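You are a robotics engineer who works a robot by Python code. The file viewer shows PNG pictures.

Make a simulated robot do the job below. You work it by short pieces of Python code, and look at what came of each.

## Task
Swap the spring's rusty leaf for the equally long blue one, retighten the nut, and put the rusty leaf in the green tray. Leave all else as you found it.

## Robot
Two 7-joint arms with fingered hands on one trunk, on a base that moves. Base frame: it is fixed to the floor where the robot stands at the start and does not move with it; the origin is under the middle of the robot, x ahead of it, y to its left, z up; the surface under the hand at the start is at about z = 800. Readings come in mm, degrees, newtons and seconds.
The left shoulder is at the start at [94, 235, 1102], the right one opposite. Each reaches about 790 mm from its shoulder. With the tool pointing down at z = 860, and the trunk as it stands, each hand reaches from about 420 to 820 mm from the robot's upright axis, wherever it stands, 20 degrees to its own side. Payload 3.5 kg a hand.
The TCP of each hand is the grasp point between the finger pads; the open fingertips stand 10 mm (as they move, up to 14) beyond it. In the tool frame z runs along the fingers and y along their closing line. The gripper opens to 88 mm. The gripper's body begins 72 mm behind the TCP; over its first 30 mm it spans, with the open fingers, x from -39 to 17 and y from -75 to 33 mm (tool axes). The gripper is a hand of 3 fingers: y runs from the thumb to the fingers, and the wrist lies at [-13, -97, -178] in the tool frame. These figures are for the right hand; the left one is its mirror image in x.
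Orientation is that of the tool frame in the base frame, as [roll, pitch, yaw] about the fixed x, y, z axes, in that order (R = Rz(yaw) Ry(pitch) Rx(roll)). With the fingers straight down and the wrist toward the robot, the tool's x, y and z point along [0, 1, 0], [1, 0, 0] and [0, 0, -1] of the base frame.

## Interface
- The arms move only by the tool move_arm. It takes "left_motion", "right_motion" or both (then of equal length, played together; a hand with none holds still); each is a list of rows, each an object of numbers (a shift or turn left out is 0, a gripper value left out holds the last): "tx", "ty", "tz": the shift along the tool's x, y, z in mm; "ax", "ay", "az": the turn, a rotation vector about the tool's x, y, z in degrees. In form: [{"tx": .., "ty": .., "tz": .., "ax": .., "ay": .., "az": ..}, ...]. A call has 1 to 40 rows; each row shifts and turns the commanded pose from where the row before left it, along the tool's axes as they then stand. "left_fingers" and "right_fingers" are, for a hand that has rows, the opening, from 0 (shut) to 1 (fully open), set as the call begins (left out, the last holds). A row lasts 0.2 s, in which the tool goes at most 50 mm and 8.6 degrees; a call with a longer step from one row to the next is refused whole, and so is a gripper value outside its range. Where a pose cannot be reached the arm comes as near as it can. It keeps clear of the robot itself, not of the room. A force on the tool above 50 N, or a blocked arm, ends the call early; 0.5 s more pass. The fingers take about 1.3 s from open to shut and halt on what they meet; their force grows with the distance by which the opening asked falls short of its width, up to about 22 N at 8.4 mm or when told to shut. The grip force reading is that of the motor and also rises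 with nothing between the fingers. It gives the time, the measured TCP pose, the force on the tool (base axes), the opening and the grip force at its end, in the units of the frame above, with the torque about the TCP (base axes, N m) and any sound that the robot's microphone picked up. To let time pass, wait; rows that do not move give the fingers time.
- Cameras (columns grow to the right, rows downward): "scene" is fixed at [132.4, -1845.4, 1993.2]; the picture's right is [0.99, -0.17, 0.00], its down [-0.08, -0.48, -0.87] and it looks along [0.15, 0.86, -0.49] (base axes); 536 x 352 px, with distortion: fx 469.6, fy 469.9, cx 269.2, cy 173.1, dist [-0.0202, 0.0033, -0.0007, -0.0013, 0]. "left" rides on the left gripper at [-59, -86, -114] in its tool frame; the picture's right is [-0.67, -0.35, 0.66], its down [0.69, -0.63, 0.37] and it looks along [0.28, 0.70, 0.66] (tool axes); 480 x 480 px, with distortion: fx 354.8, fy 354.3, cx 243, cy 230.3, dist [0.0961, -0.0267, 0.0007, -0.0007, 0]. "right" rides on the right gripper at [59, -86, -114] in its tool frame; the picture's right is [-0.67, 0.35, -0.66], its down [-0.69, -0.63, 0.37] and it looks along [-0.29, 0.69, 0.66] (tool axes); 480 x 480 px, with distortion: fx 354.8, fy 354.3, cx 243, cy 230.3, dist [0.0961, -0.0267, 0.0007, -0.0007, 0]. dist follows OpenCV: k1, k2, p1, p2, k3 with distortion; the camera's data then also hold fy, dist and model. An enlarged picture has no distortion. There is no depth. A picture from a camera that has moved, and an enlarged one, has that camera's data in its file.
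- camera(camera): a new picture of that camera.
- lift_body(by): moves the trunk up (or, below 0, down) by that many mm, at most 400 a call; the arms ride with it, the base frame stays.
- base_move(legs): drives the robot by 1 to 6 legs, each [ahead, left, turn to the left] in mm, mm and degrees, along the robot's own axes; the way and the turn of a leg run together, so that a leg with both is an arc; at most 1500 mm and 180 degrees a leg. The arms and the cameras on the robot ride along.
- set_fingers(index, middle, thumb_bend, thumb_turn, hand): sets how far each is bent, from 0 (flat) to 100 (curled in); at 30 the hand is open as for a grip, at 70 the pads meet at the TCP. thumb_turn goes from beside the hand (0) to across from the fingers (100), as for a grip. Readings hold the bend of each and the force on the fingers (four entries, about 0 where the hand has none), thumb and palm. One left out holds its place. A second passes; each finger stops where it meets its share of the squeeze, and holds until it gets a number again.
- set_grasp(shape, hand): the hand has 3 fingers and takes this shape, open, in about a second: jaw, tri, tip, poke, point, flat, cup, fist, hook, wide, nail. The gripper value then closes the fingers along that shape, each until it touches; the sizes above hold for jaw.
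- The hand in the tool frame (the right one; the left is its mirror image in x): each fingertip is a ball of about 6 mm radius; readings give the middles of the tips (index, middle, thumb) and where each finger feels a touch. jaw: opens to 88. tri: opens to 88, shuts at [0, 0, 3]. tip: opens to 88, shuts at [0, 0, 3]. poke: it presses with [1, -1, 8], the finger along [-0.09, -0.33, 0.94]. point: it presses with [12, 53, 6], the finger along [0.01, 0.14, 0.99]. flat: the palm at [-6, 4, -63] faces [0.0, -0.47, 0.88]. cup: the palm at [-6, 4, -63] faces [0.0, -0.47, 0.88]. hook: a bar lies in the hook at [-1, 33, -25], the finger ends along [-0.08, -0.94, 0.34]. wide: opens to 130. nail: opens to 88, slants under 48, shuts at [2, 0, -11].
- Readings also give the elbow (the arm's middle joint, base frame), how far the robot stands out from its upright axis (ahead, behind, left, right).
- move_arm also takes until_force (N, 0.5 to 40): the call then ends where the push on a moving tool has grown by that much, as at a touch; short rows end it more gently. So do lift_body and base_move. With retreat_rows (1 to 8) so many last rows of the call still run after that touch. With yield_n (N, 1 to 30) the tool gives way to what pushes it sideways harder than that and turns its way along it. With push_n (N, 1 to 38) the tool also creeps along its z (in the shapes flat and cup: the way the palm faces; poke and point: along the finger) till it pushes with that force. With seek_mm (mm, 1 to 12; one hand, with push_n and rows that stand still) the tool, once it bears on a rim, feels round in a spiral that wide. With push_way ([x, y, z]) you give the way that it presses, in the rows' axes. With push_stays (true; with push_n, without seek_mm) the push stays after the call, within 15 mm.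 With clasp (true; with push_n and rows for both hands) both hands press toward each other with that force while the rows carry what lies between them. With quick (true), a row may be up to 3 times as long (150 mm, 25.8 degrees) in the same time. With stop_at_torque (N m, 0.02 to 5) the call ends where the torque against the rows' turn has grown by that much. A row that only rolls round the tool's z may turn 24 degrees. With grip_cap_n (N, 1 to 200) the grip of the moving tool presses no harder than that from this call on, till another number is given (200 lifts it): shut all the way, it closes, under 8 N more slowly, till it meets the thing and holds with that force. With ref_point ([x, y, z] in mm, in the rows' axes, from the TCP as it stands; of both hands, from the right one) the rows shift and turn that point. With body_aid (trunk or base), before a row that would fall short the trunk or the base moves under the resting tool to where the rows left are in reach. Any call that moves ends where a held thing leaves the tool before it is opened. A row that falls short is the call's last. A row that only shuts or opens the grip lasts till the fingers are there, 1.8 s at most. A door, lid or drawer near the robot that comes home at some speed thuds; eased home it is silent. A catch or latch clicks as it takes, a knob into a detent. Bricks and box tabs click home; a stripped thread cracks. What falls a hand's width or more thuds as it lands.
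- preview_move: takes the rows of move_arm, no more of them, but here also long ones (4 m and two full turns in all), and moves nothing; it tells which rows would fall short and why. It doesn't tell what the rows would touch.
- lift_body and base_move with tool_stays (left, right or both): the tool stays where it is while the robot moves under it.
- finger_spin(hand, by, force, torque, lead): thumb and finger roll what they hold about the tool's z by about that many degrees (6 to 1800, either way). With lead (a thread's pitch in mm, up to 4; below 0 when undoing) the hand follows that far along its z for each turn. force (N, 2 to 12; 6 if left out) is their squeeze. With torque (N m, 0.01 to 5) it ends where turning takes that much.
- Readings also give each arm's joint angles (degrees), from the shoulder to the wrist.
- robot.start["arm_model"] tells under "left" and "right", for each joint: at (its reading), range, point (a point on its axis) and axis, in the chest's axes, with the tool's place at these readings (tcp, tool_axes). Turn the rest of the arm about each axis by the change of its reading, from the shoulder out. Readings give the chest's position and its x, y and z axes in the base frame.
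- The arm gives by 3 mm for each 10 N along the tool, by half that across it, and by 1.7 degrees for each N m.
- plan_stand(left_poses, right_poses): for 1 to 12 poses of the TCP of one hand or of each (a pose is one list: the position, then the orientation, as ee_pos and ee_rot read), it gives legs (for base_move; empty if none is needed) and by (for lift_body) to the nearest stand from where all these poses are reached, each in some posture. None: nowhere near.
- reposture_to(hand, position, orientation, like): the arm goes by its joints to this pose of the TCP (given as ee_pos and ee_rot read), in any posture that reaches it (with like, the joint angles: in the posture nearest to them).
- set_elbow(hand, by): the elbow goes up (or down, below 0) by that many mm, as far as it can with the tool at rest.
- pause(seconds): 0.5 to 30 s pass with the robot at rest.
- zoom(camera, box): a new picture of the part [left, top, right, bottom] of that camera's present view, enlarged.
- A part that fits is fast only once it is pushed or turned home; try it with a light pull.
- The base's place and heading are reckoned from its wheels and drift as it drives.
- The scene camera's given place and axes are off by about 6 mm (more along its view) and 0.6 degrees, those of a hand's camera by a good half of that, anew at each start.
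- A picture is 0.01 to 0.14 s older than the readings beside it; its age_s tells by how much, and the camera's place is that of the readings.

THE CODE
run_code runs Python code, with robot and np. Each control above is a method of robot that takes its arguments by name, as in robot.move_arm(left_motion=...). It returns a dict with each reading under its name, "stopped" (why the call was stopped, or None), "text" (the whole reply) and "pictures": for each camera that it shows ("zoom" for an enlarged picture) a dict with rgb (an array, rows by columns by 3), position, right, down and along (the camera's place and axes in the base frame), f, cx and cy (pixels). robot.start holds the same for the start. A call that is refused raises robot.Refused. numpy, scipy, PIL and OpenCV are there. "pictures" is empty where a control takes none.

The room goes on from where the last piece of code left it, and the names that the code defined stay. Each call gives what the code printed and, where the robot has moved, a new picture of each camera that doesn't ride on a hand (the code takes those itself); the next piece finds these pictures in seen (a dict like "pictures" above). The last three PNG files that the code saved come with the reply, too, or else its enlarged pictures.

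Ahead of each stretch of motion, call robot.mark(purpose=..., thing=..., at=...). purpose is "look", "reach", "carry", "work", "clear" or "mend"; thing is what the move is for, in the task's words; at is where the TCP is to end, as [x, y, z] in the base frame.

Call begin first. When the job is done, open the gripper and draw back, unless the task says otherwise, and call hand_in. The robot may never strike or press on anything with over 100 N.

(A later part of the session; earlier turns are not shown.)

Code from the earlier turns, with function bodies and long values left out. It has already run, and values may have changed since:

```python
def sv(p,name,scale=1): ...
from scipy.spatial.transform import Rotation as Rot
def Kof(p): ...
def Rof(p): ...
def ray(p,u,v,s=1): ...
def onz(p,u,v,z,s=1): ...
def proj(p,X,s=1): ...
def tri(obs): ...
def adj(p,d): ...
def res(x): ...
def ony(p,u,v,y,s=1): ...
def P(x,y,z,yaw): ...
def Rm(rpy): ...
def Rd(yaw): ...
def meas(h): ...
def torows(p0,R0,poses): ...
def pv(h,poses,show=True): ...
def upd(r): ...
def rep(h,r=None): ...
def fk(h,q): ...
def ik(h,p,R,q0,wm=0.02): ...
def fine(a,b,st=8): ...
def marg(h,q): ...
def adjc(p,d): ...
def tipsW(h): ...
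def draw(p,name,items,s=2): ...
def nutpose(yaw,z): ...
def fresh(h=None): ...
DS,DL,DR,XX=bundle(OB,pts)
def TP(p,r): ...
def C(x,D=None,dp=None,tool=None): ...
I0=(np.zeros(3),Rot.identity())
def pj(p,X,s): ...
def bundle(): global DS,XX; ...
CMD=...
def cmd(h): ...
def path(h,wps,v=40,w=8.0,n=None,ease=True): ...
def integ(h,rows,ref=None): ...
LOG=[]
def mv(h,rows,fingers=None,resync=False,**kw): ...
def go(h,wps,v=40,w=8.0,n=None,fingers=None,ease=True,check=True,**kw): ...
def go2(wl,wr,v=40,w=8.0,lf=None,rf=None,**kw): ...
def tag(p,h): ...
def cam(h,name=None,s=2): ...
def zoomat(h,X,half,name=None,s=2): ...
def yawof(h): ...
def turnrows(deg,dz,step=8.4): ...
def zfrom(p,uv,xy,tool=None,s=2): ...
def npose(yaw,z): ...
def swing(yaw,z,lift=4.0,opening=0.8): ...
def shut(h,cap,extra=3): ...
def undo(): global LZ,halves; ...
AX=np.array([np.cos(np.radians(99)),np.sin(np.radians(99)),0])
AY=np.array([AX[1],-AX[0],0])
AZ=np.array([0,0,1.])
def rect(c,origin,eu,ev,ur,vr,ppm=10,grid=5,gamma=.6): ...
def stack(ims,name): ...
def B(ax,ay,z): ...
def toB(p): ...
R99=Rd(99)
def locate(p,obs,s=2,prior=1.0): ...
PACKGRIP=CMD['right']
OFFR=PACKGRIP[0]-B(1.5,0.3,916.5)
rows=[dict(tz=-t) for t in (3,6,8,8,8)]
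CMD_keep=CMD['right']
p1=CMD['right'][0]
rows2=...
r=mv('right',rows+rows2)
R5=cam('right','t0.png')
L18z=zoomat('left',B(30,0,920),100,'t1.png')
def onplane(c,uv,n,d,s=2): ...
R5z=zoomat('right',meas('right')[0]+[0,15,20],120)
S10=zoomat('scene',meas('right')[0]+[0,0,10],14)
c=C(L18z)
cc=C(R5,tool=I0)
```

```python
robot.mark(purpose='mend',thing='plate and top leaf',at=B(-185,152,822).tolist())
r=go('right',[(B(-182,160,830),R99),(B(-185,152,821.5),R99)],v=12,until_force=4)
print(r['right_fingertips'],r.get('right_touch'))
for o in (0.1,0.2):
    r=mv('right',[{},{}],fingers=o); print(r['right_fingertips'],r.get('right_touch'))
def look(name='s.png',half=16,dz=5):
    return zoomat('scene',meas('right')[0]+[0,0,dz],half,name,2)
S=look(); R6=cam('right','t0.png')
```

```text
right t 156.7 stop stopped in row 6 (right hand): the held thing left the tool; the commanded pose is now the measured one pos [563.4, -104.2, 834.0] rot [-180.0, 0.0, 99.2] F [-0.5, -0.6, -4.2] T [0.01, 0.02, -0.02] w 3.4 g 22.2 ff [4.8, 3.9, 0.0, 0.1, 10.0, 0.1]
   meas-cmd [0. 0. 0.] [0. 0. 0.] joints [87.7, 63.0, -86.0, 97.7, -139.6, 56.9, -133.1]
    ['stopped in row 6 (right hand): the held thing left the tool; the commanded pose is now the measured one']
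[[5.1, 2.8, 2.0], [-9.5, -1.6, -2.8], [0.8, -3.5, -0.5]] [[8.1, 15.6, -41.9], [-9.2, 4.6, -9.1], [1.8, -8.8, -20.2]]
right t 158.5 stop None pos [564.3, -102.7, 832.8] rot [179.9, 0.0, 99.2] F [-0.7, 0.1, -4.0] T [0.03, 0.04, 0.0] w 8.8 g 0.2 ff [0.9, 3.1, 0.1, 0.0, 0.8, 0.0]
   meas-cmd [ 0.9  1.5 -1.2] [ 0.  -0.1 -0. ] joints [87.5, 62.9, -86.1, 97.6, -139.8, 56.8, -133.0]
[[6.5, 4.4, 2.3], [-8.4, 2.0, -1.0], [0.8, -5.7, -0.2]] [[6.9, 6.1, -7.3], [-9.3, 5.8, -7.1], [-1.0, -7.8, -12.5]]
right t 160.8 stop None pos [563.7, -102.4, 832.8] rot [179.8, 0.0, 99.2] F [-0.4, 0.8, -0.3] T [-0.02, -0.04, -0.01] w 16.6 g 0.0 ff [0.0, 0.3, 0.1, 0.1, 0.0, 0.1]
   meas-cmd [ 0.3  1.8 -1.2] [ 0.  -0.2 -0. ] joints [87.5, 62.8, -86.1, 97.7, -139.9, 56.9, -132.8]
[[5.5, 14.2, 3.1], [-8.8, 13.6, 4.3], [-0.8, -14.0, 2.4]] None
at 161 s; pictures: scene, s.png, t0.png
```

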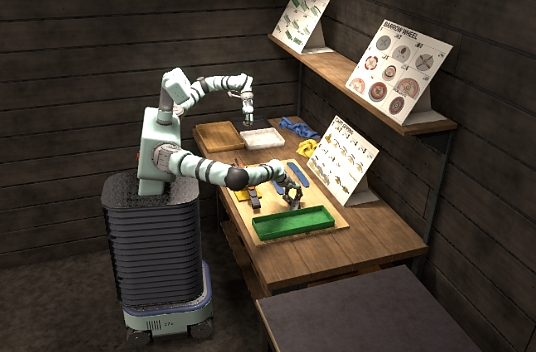

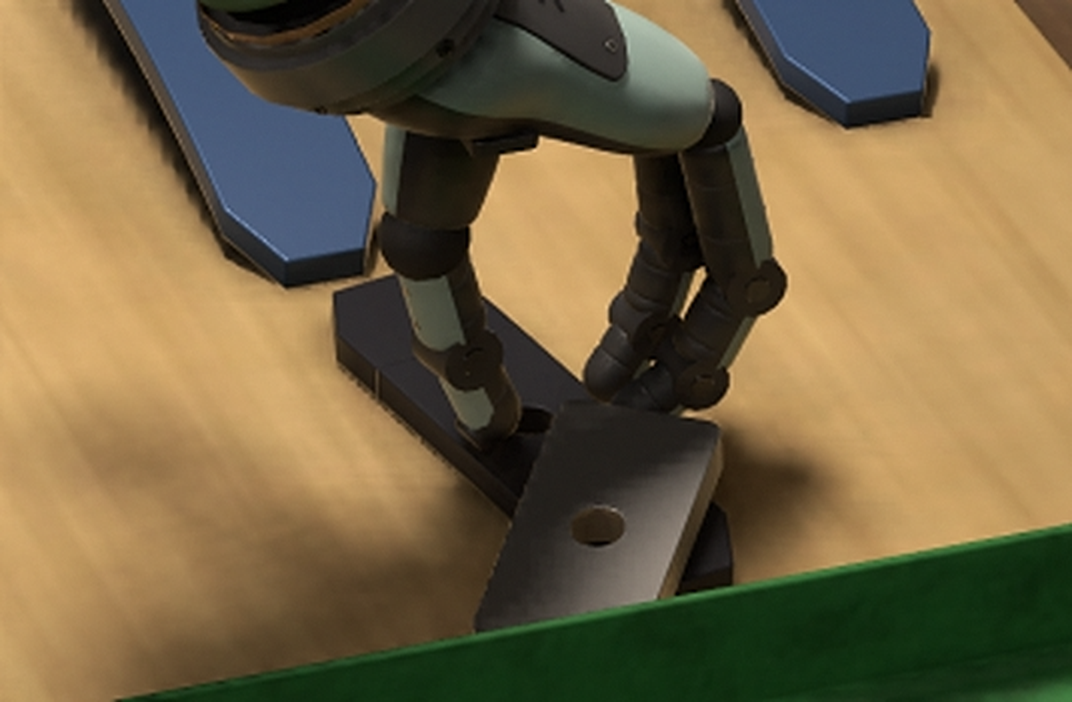

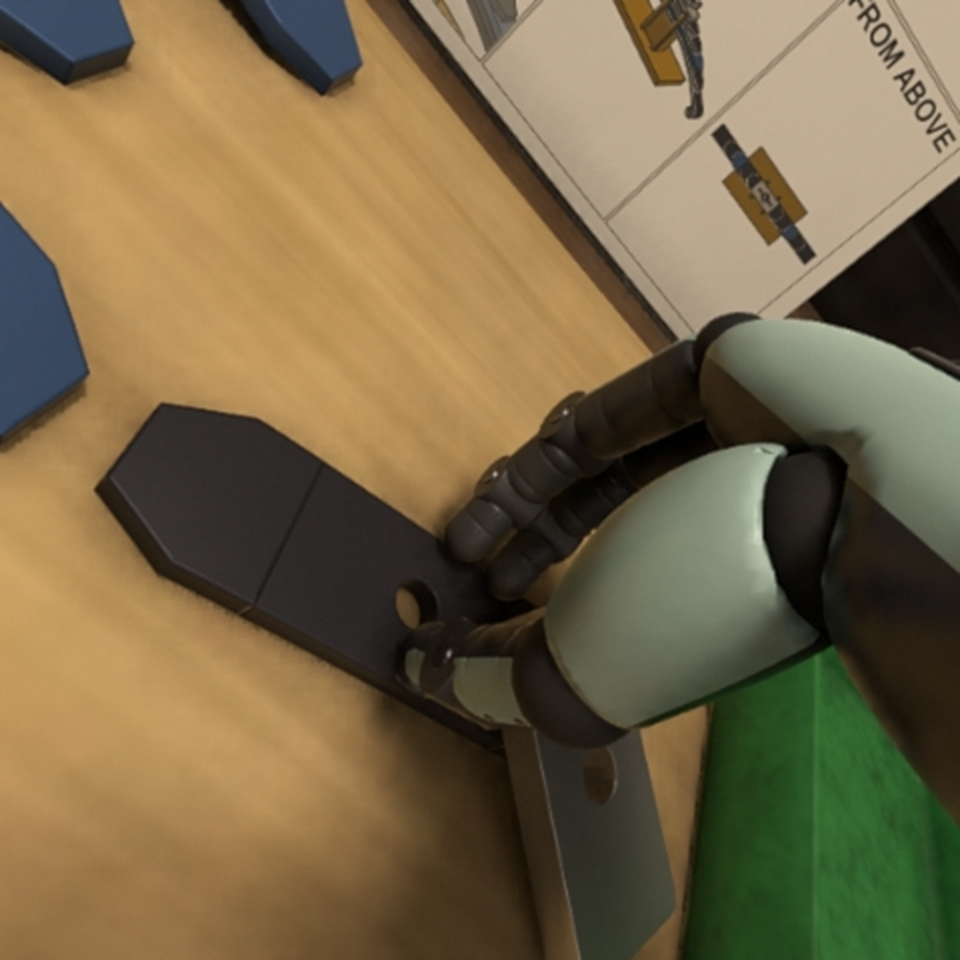

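```python
def roll(R,deg): # tilt about the leaves' long axis; positive: top goes toward +AY (away from the robot)
    return Rot.from_rotvec(np.radians(deg)*AX)*R
print(roll(Rot.identity(),30).apply([0,0,1]))
def pvc(h,poses):
    p0,R0=CMD[h]
    try: print('  ',robot.preview_move(**{h+'_motion':torows(p0,R0,poses)})['text'].split('\n')[0])
    except Exception as e: print('refused',e)
up=[(B(-185,170,900),R99),(B(-60,60,1000),R99)]
for t in (-10,-15,-24):
    print('yaw99 tilt',t); pvc('right',up+[(B(0,-30,975),roll(R99,t)),(B(0,-19,935),roll(R99,t))])
print('yaw279'); 
pvc('right',up+[(B(0,0,1000),Rd(160)),(B(0,-10,1000),Rd(220)),(B(0,-30,975),roll(Rd(279),-24)),(B(0,-19,935),roll(Rd(279),-24)),(B(0,-30,1000),roll(Rd(279),-24)),(B(-30,60,1000),Rd(200)),(B(-100,200,950),Rd(130)),(B(-165,250,900),roll(R99,-35)),(B(-165,250,835),roll(R99,-35))])
print('yaw-81'); 
pvc('right',up+[(B(0,0,1000),Rd(40)),(B(0,-10,1000),Rd(-20)),(B(0,-30,975),roll(Rd(-81),-24)),(B(0,-19,935),roll(Rd(-81),-24))])
for ay in (200,230,250):
    print('set down',ay); pvc('right',up+[(B(-165,ay,900),roll(R99,42)),(B(-165,ay,833),roll(R99,42))])
def PP(p,R): return list(map(float,p))+list(map(float,R.as_euler('xyz',degrees=True)))
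print(robot.plan_stand(right_poses=[PP(B(0,-19,935),roll(R99,-24))])['text'])
print(robot.plan_stand(right_poses=[PP(B(-165,250,833),roll(R99,42))])['text'])
c=C(R6)
for uv in [(414,603),(320,462),(255,605),(163,404),(97,489)]: print(toB(onz(c,*uv,820.5,2)))
```

```text
[0.5 0.1 0.9]
yaw99 tilt -10
   right hand would fall short: row 3, 4 (row 3: joint 4, 5 at its end (1 is at the shoulder); short by 18.0 mm and 2.0 degrees; another posture of the arm reaches the last pose; with body_aid the robot looks for a place from which the rows are in reach)
yaw99 tilt -15
   right hand would fall short: row 3, 4 (row 3: joint 4, 5 at its end (1 is at the shoulder); short by 32.0 mm and 4.0 degrees; the last pose is in reach with the trunk moved by 50.0 mm; with body_aid the robot looks for a place from which the rows are in reach)
yaw99 tilt -24
   right hand would fall short: row 3, 4 (row 3: joint 4, 5 at its end (1 is at the shoulder); short by 48.0 mm and 10.0 degrees; the last pose is in reach with the trunk moved by 50.0 mm; with body_aid the robot looks for a place from which the rows are in reach)
yaw279
   right hand would fall short: row 3, 4, 5, 6, 7, 8, 9, 10, 11 (row 3: joint 7 at its end (1 is at the shoulder); short by 8.0 mm and 5.0 degrees; another posture of the arm reaches the last pose; with body_aid the robot looks for a place from which the rows are in reach)
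yaw-81
   every row is in reach
set down 200
   right hand would fall short: row 3, 4 (row 3: joint 7 at its end (1 is at the shoulder); short by 53.0 mm and 11.0 degrees; the last pose is in reach with the trunk moved by -100.0 mm; with body_aid the robot looks for a place from which the rows are in reach)
set down 230
   right hand would fall short: row 3, 4 (row 3: joint 7 at its end (1 is at the shoulder); short by 70.0 mm and 13.0 degrees; the last pose is in reach with the trunk moved by -100.0 mm; with body_aid the robot looks for a place from which the rows are in reach)
set down 250
   right hand would fall short: row 3, 4 (row 3: joint 7 at its end (1 is at the shoulder); short by 81.0 mm and 14.0 degrees; the last pose is in reach with the trunk moved by -100.0 mm; with body_aid the robot looks for a place from which the rows are in reach)
legs: []
by: 100.0
legs: [[150.0, -75.0, 0.0]]
by: -100.0
[-172.   172.6  820.5]
[-137.   183.2  820.5]
[-144.5  149.7  820.5]
[-108.1  168.7  820.5]
[-111.7  148.3  820.5]
at 161 s; pictures: scene
```

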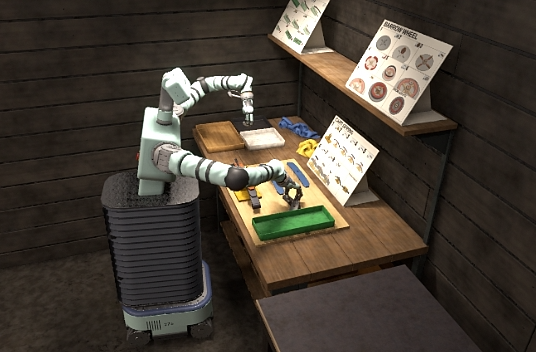

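```python
R81=Rd(-81)
robot.mark(purpose='mend',thing='lower short leaf, on edge on the spring',at=B(-7,-19,935).tolist())
p=CMD['right'][0]
r=go('right',[(p+[0,2,15],R99),(p+[-10,5,75],R99)],v=30)
R7=cam('right','t0.png'); R7z=zoomat('right',B(-195,170,820),110,'t1.png')
Rg=roll(R81,-24); G=B(-7,-19,935)
rows=path('right',[(B(-90,90,1000),Rd(40)),(B(-20,0,1015),roll(Rd(-35),-10)),(G-Rg.apply([0,0,55]),Rg)],v=35)
print(len(rows),robot.preview_move(right_motion=rows)['text'])
S=zoomat('scene',B(-190,170,820),20,'s.png',2)
```

```text
right t 162.3 stop None pos [553.8, -98.4, 910.7] rot [179.8, 0.0, 99.2] F [0.3, 0.2, 0.9] T [0.0, 0.03, 0.0] w 17.8 g 0.0 ff [0.0, 0.0, 0.0, 0.0, 0.0, 0.0]
   meas-cmd [0.4 0.8 1.7] [ 0.  -0.2  0.2] joints [95.9, 67.8, -84.6, 103.1, -133.0, 64.2, -138.2]
24 every row is in reach
right fingertips at the last pose, as now bent (base frame): [[312.0, 25.0, 978.0], [309.0, 39.0, 977.0], [338.0, 35.0, 990.0]]
at 162 s; pictures: scene, t0.png, t1.png, s.png
```

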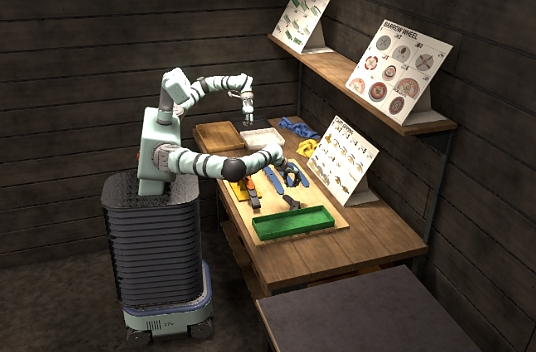

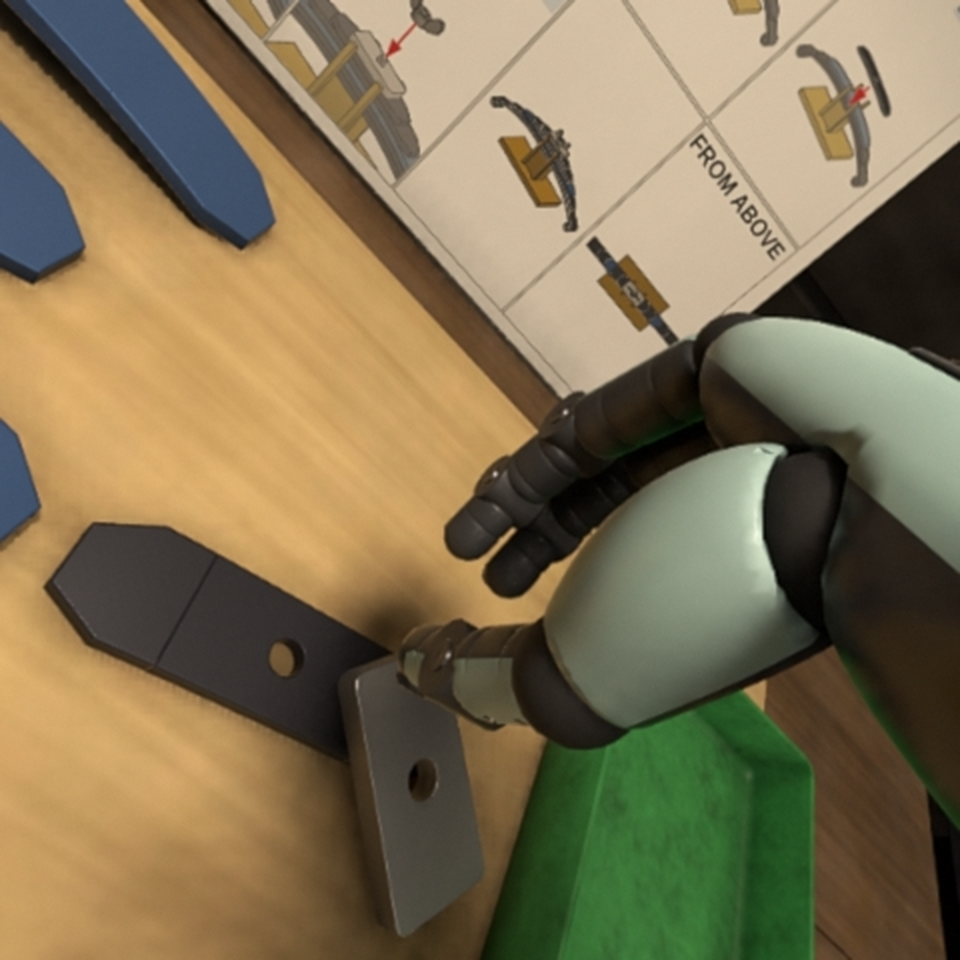

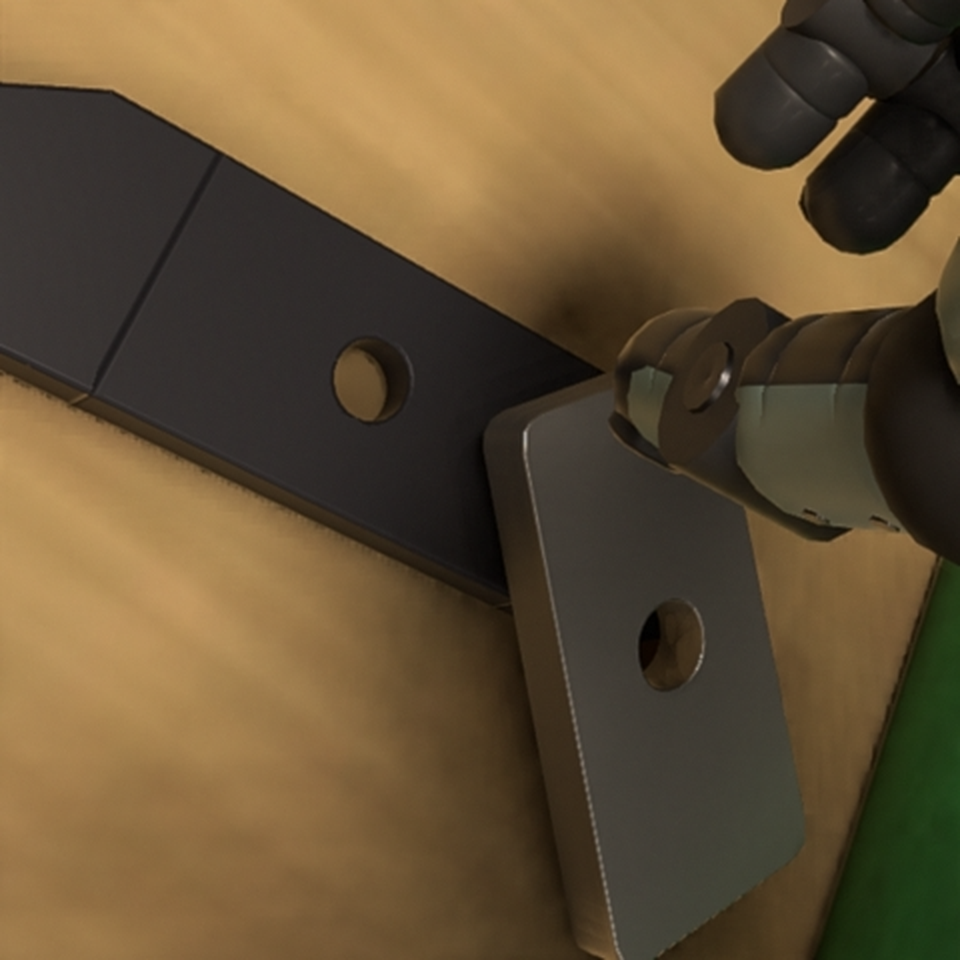

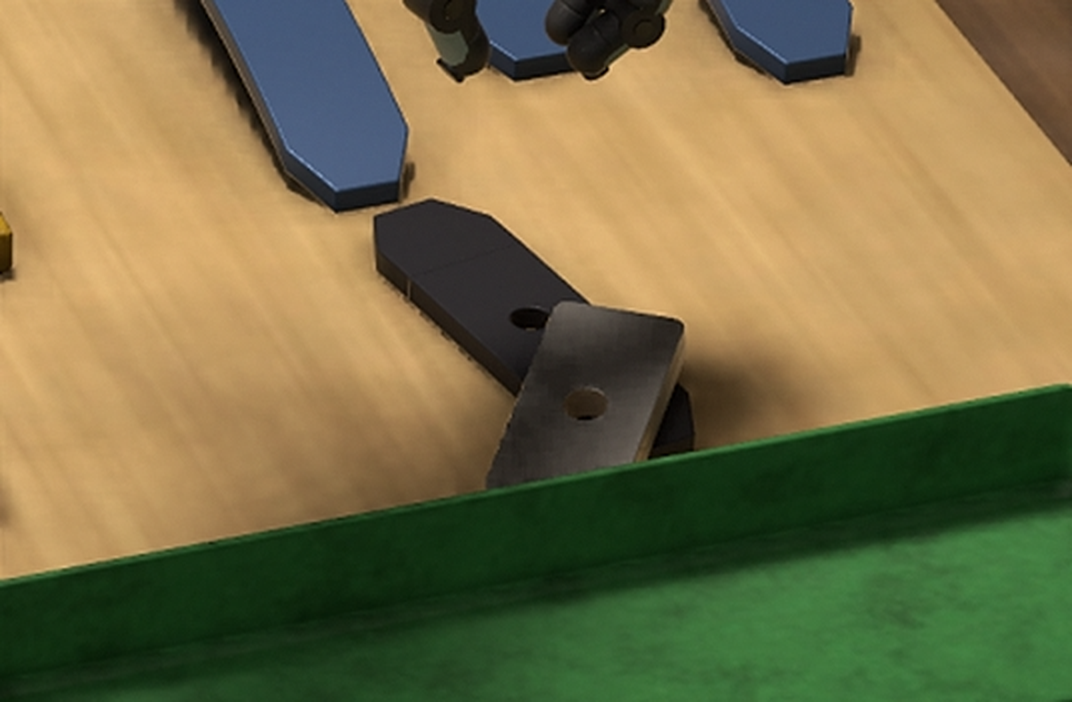

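```python
r=mv('right',rows,fingers=0.2)
print(r['right_fingertips'])
R8=cam('right','t0.png'); R8z=zoomat('right',B(0,-15,930),100,'t1.png'); L19z=zoomat('left',B(10,-10,935),85,'t2.png')
```

```text
right t 168.2 stop None pos [323.4, 32.1, 985.6] rot [-155.7, 0.1, -81.2] F [0.1, 0.5, 0.3] T [0.0, -0.02, 0.0] w 17.8 g 0.0 ff [0.1, 0.0, 0.1, 0.0, 0.0, 0.0]
   meas-cmd [0.3 1.2 0.4] [ 0.1 -0.3 -0.2] joints [93.6, 41.4, -53.9, 117.6, -119.0, 133.7, 41.9]
[[5.5, 14.2, 3.1], [-9.3, 15.3, 3.0], [0.2, -16.4, 2.7]]
at 168 s; pictures: scene, t0.png, t1.png, t2.png
```

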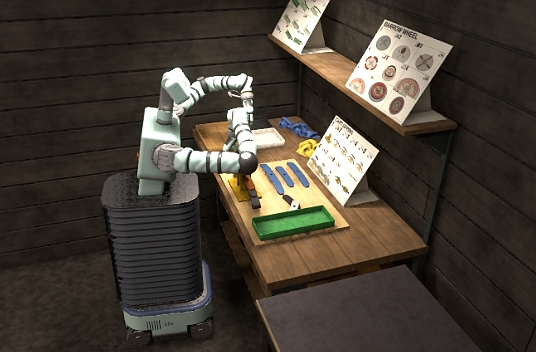

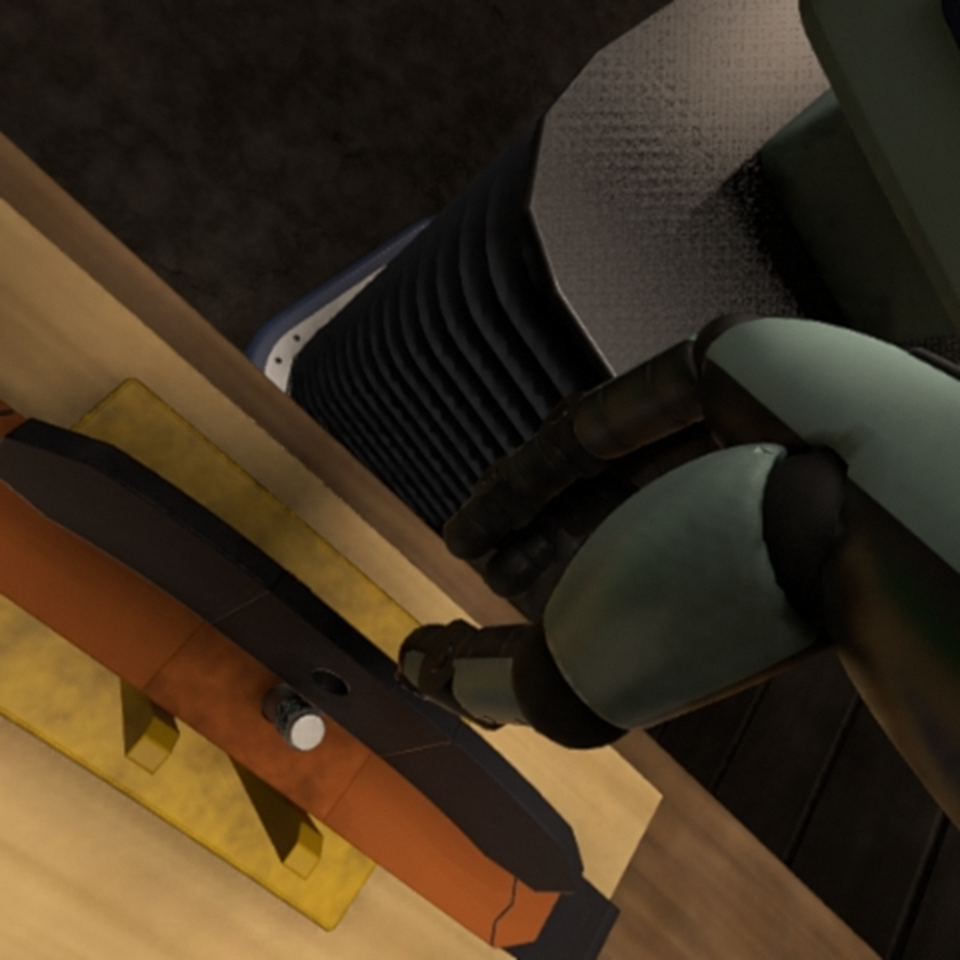

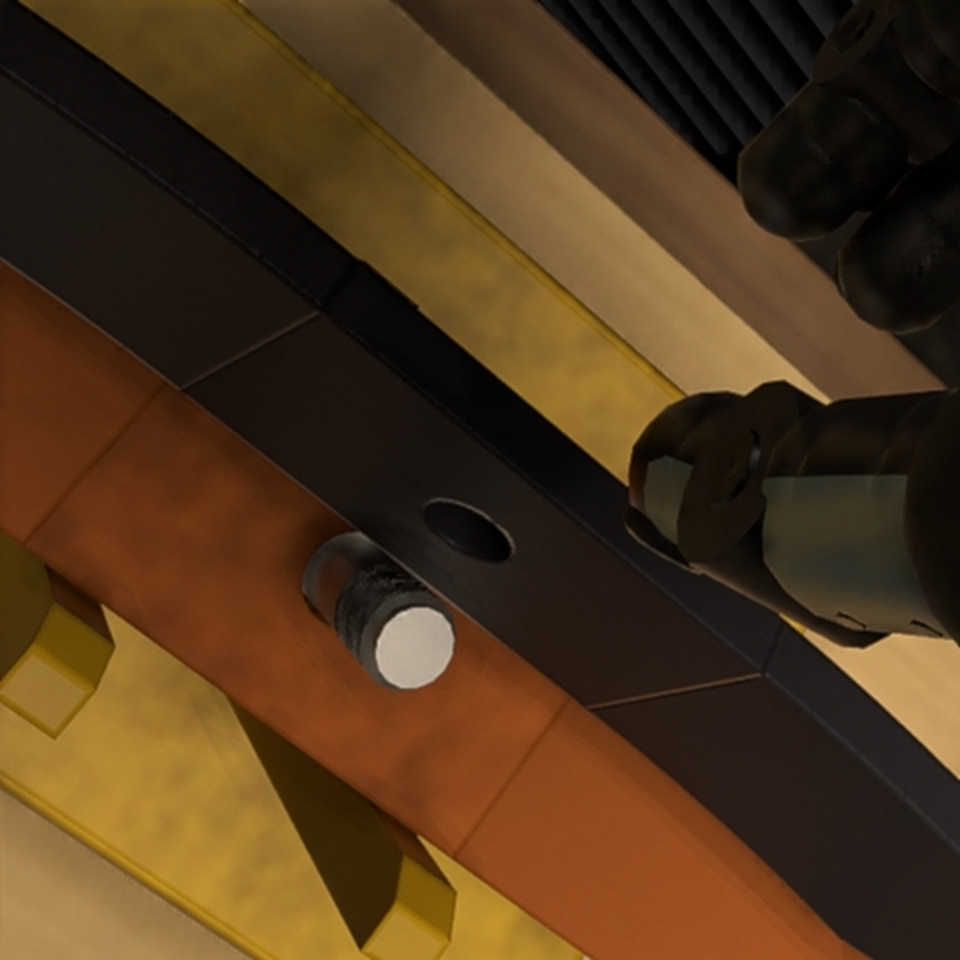

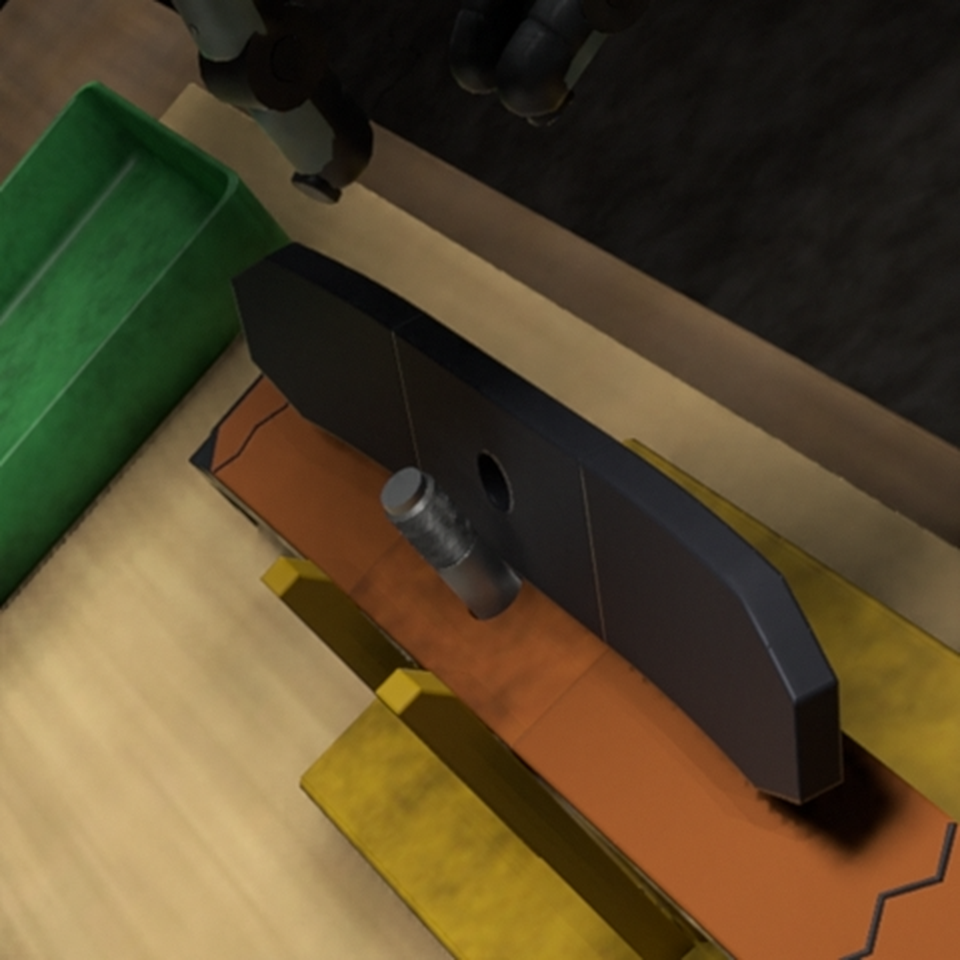

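```python
tR=(locate(R8z,{'bolt':(414,647),'p+-':(43,692)})[0],R8z['tool'][1]); print(tR[0]-CMD['right'][0],tR[0]-R8z['tool'][0])
tL=(locate(L19z,{'bolt':(405,489),'p+-':(281,579),'p++':(401,690),'base+-':(300,779)})[0],L19z['tool'][1]); print(tL[0]-L19z['tool'][0])
cR,cL=C(R8z,tool=tR),C(L19z,tool=tL)
Q={}
for k,a,b in [('top-',(322,313),(393,331)),('top+',(761,676),(580,461)),('low+',(585,709),(606,643)),('hole',(469,530),(496,482)),('tv-',(357,260),(418,313)),('tv+',(783,620),(616,440)),('bolt',(414,647),(405,489))]:
    X,e=tri([(cR,*a,2),(cL,*b,2)]); Q[k]=toB(X); print(k,Q[k],e)
d=Q['top+']-Q['low+']; print('lean',np.degrees(np.arctan2(-d[1],d[2])),np.linalg.norm(d))
```

```text
[-0.2 -0.  -1.9] [-0.4 -1.2 -2.3]
[-0.4  0.2  1.1]
top- [-30.3 -19.  942. ] [0.1, 0.1]
top+ [ 32.8 -19.1 941.8] [0.1, 0.1]
low+ [ 33.1  -4.8 909.9] [0.1, 0.1]
hole [  1.3 -12.  926.1] [0.0, 0.0]
tv- [-30.9 -24.7 940.2] [0.3, 0.3]
tv+ [ 32.5 -25.3 939.2] [0.1, 0.1]
bolt [  0.   -0.  938.7] [0.1, 0.1]
lean 24.146039053719196 34.958272599229424
at 168 s; pictures: none, as the robot has not moved
```

```python
OFFR=CMD['right'][0]-tR[0]
u=0.409*AY-0.913*AZ; n=0.913*AY+0.409*AZ
mid=B(-8,-19,941.9)-3.5*n
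G=mid+u*(7.5-3.0)-n*0.6   # tips sit a little toward the thumb's side
print(toB(G), Rg.apply([0,0,1]), u)
r=go('right',[(G-u*14+OFFR,Rg)],v=15,fingers=0.15,until_force=3)
print(r['right_fingertips'])
R9z=zoomat('right',B(0,-15,935),90,'t0.png'); L20z=zoomat('left',B(0,-15,940),50,'t1.png')
```

```text
[ -8.  -20.9 936.1] [ 0.4  0.1 -0.9] [ 0.4  0.1 -0.9]
right t 170.1 stop None pos [338.5, 32.9, 951.6] rot [-155.8, 0.1, -81.3] F [-0.1, -0.3, -0.9] T [-0.01, 0.0, 0.01] w 13.9 g 0.1 ff [0.0, 0.1, 0.0, 0.0, 0.0, 0.0]
   meas-cmd [0.5 0.6 0.8] [ 0.1 -0.2 -0.3] joints [90.6, 41.0, -57.6, 115.7, -121.8, 129.9, 40.4]
[[5.1, 12.9, 3.2], [-8.9, 12.9, 2.7], [0.2, -13.1, 2.3]]
at 170 s; pictures: scene, t0.png, t1.png
```

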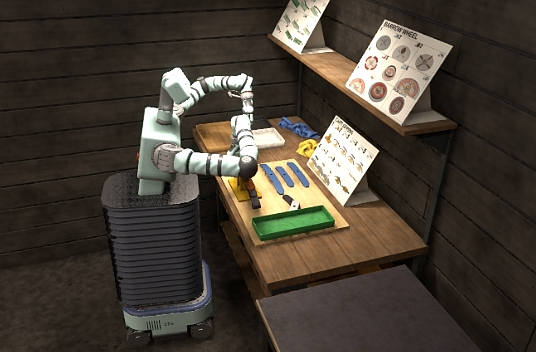

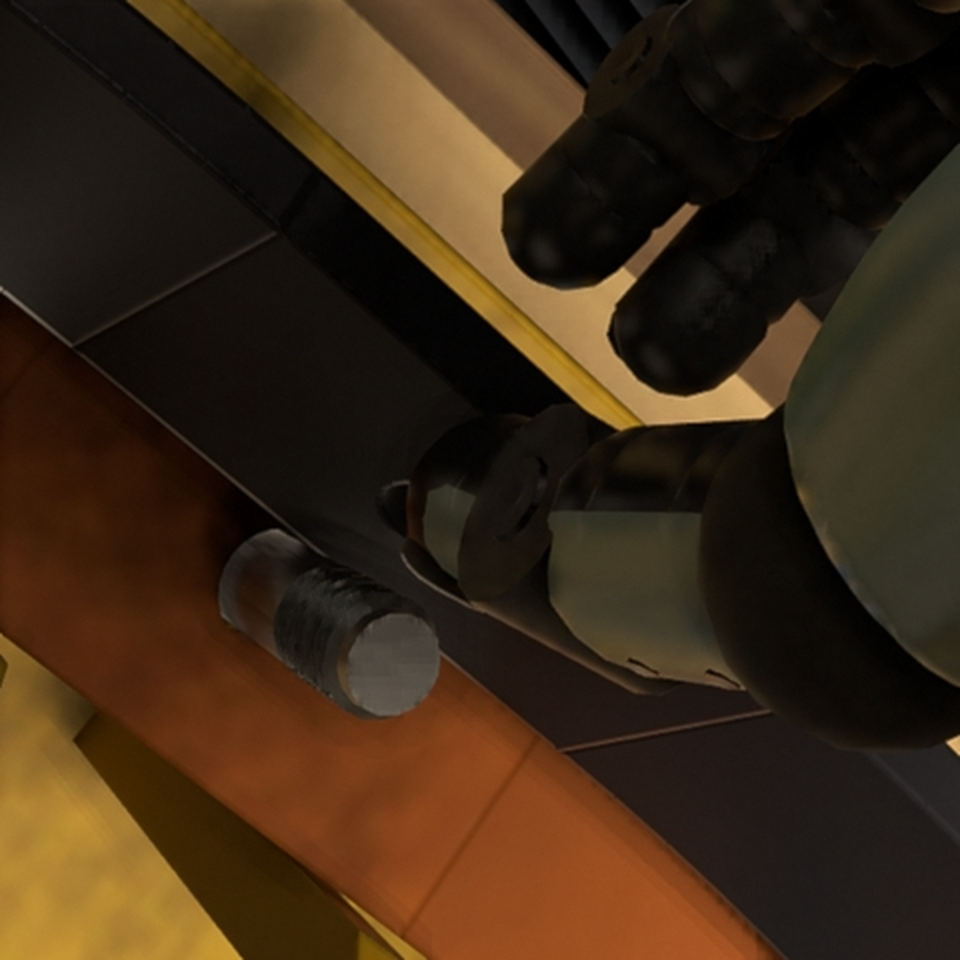

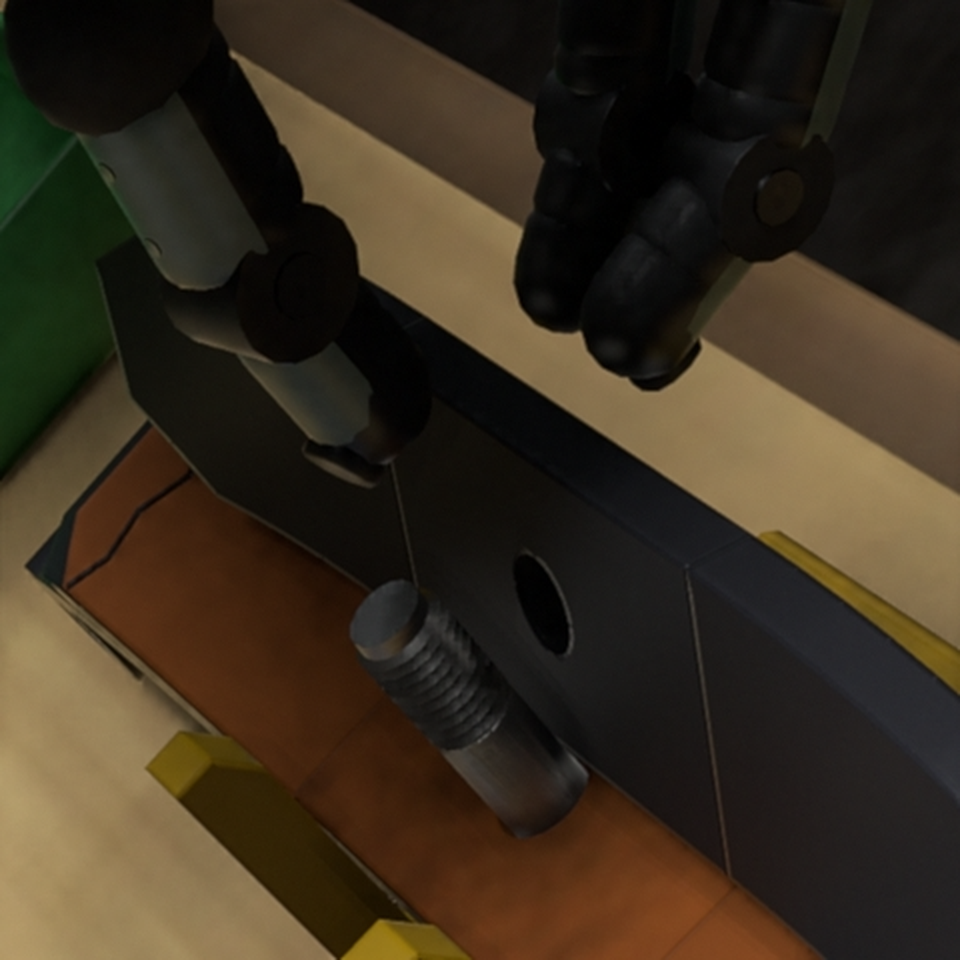

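```python
XX['t-']=B(*Q['top-']); XX['l+']=B(*Q['low+'])
t=locate(R9z,{'bolt':(394,664),'t-':(276,235),'l+':(558,751)}); print(toB(t[0]),toB(G-u*14),t[1])
OFFR=0.5*(OFFR+CMD['right'][0]-t[0]); print(OFFR)
r=go('right',[(G+OFFR,Rg)],v=3,until_force=2.5)
print(r['right_fingertips'],r.get('right_touch'))
L20z=zoomat('left',B(0,-15,935),50,'t1.png')
```

```text
[ -7.5 -26.3 949.6] [ -8.  -26.6 948.9] [-4.7  0.9  4.6 -0.6 -0.2 -0.3]
[ 0.  -0.2  1.6]
right t 171.7 stop None pos [343.2, 33.8, 937.9] rot [-155.8, 0.1, -81.3] F [-0.5, -0.9, 0.8] T [0.02, -0.01, -0.01] w 14.1 g 0.1 ff [0.0, 0.1, 0.0, 0.0, 0.4, 0.0]
   meas-cmd [-0.4  0.9  0.2] [ 0.1 -0.2 -0.3] joints [89.5, 40.9, -58.9, 115.0, -122.8, 128.4, 39.9]
[[5.1, 12.9, 3.2], [-8.9, 12.9, 2.7], [0.2, -13.1, 2.3]] [None, None, [-4.8, -16.8, 5.8]]
at 172 s; pictures: scene, t1.png
```

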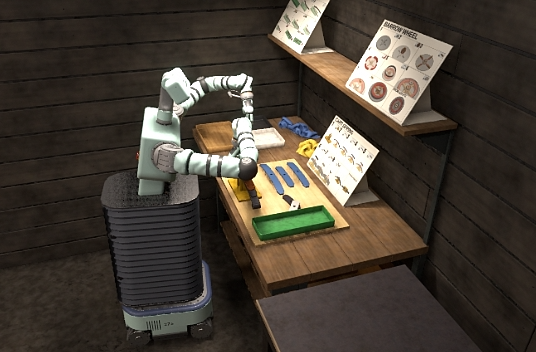

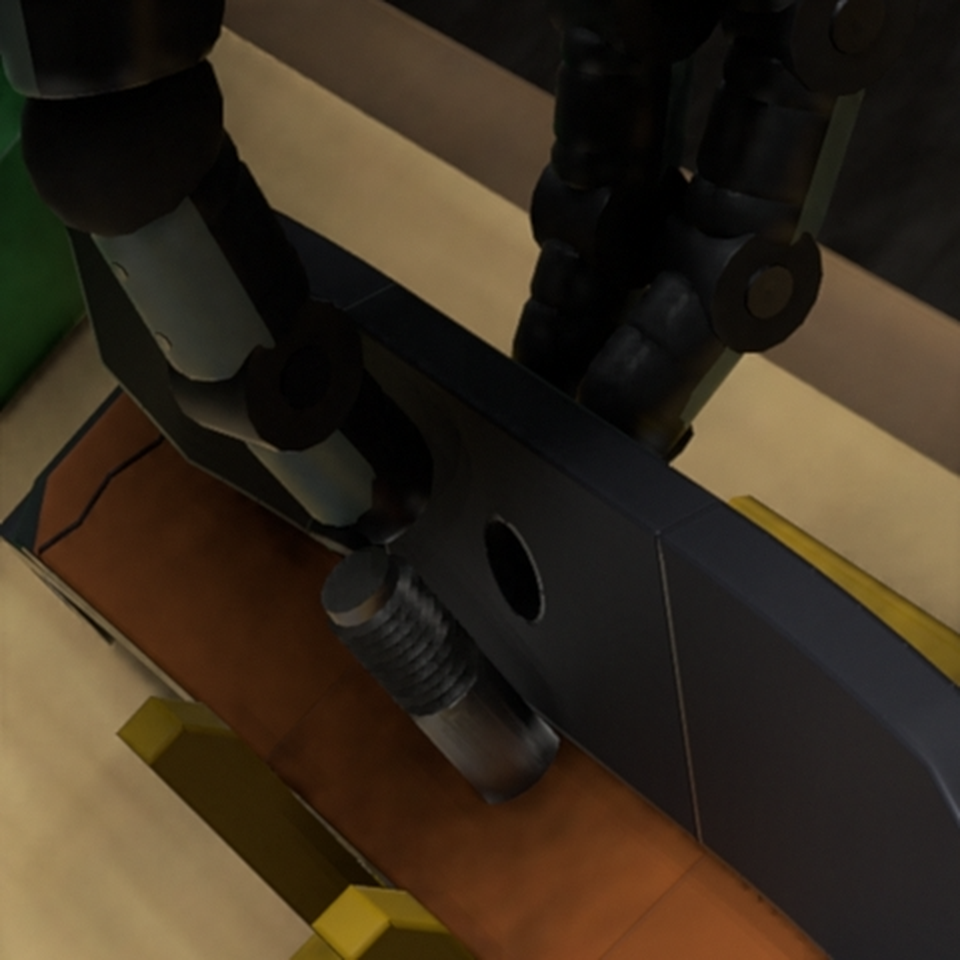

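```python
r=shut('right',18); r=fresh('right'); print(r['right_fingertips'],r.get('right_touch'))
if r['right_finger forces'][4]>6:
    p=CMD['right'][0]; dirn=(-u+AZ); dirn/=np.linalg.norm(dirn)
    r=mv('right',torows(p,Rg,[(p+dirn*s,Rg) for s in (1,3,6,9,11,11,11)]))
    print(r['right_fingertips'],r.get('right_touch'),r.get('right_mean force'))
R10=cam('right','t0.png'); L20z=zoomat('left',B(0,-15,940),90,'t1.png')
```

```text
right t 173.2 stop None pos [343.4, 34.8, 937.5] rot [-155.8, 0.2, -81.3] F [-0.4, 0.6, 0.1] T [-0.01, 0.04, 0.04] w 4.1 g 17.9 ff [10.9, 5.2, 0.0, 0.0, 14.8, 0.0]
   meas-cmd [-0.2  1.9 -0.2] [ 0.2 -0.2 -0.3] joints [89.4, 40.8, -58.9, 115.0, -122.8, 128.4, 39.9]
   tips [[4.2, 6.6, 3.4], [-9.8, 6.5, 2.9], [0.0, -7.5, 1.5]] touch [[4.7, 2.9, 3.3], [-10.5, 3.2, 2.3], [0.0, -4.1, 1.4]]
right t 173.7 stop None pos [343.5, 34.4, 937.5] rot [-155.8, 0.1, -81.3] F [-1.1, -1.1, 0.3] T [-0.02, 0.01, 0.02] w 4.1 g 18.0 ff [10.9, 5.2, 0.0, 0.1, 14.8, 0.0]
[[4.6, 5.8, 3.0], [-9.8, 6.5, 2.9], [0.0, -7.5, 1.5]] [[4.0, 3.3, 3.0], [-8.4, 3.1, 2.5], [0.5, -3.7, 2.1]]
right t 175.2 stop None pos [341.1, 33.6, 949.8] rot [-155.8, 0.1, -81.3] F [-0.2, -0.5, -3.7] T [-0.02, 0.04, 0.01] w 3.4 g 18.0 ff [10.6, 5.5, 0.1, 0.0, 14.7, 0.0]
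   meas-cmd [-0.2  1.   1.3] [ 0.1 -0.2 -0.3] joints [90.8, 41.1, -58.1, 115.3, -121.7, 129.4, 40.1]
[[4.6, 5.8, 3.0], [-9.4, 6.7, 3.0], [0.0, -7.5, 1.5]] [[3.4, 2.7, 2.6], [-9.1, 3.3, 3.1], [0.4, -4.5, 2.1]] [0.24, -0.16, -2.99]
at 175 s; pictures: scene, t0.png, t1.png
```

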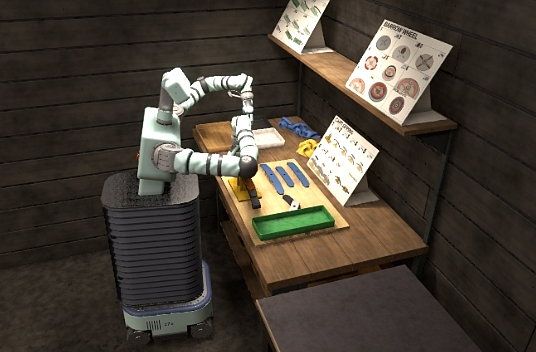

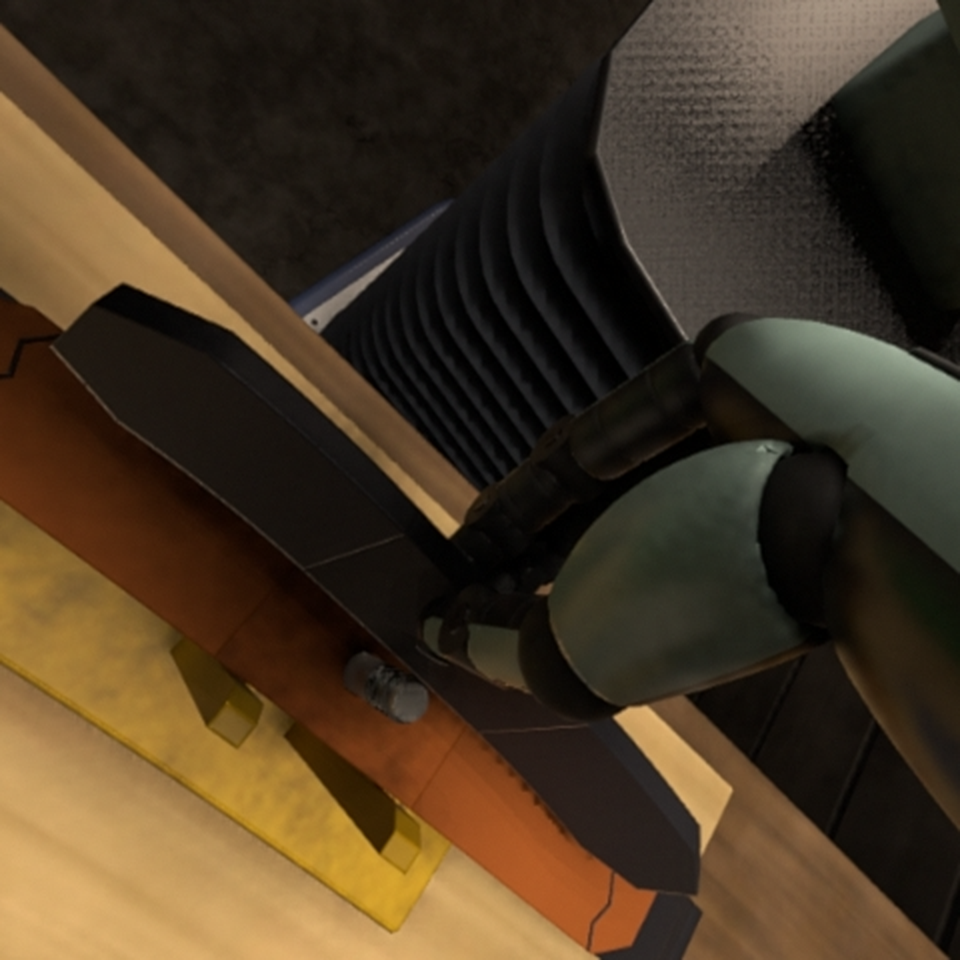

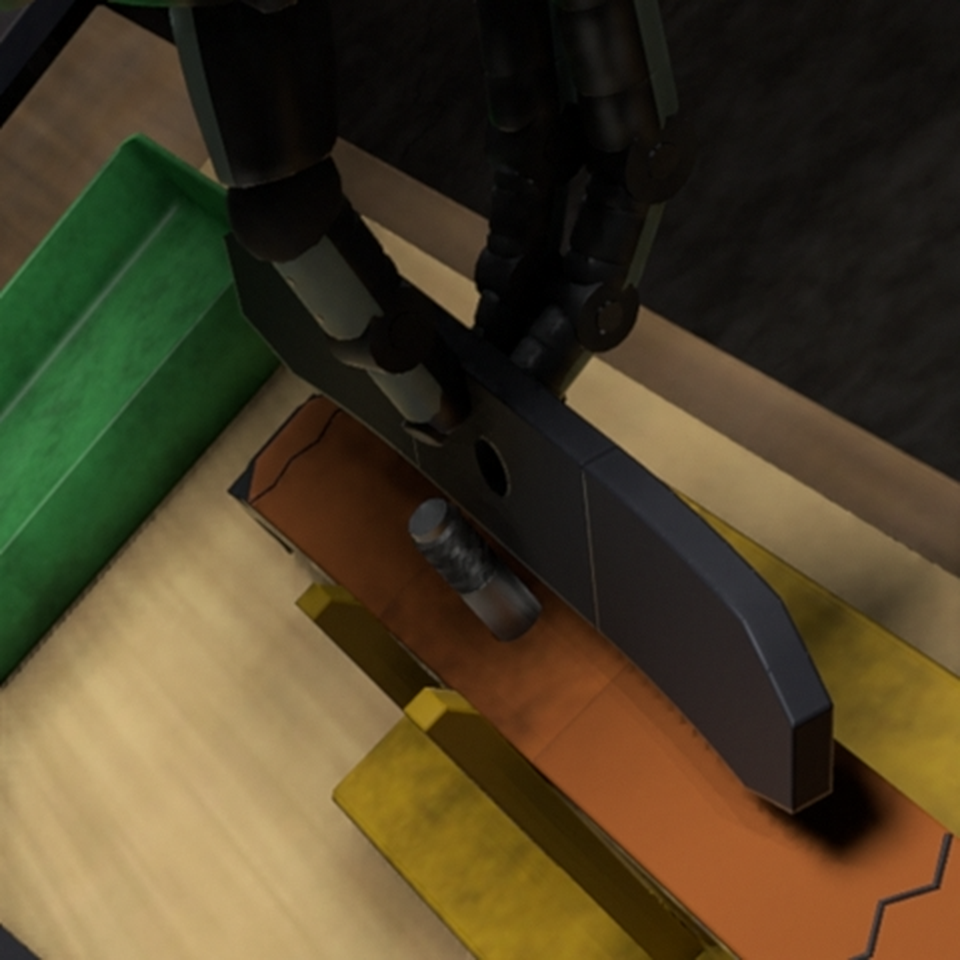

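```python
cL=C(L20z,tool=tL); 
def tipchk(uvs,p=None):
    c=C(p,tool=I0); return [onplane(c,uv,[0,1,0],-3.5).round(1) for uv in uvs]
print(tipchk([(403,536),(305,569),(590,726),(484,733)],R10))
p=CMD['right'][0]
r=mv('right',torows(p,Rg,[(p+dirn*s,Rg) for s in (3,9,17,26,34,40)]))
print(r['right_fingertips'],r.get('right_touch'))
R11=cam('right','t0.png'); L21z=zoomat('left',B(0,-15,970),110,'t1.png')
```

```text
[array([20.1, -3.5, -3.2]), array([24.1, -3.5, 29.6]), array([-42.3,  -3.5,   0.8]), array([-38.3,  -3.5,  32.7])]
right t 176.7 stop None pos [333.9, 33.8, 987.5] rot [-155.8, 0.1, -81.3] F [-0.9, 0.8, -2.5] T [-0.04, 0.06, 0.01] w 3.4 g 18.1 ff [10.6, 5.6, 0.1, 0.0, 14.7, 0.0]
   meas-cmd [ 0.9  2.6 -0.1] [ 0.1 -0.2 -0.3] joints [95.0, 42.0, -55.3, 115.5, -117.9, 132.6, 40.3]
[[4.6, 5.8, 3.0], [-9.4, 6.7, 3.0], [0.0, -7.5, 1.5]] [[4.7, 3.3, 3.2], [-9.1, 2.5, 3.2], [0.0, -3.6, 1.6]]
at 177 s; pictures: scene, t0.png, t1.png
```

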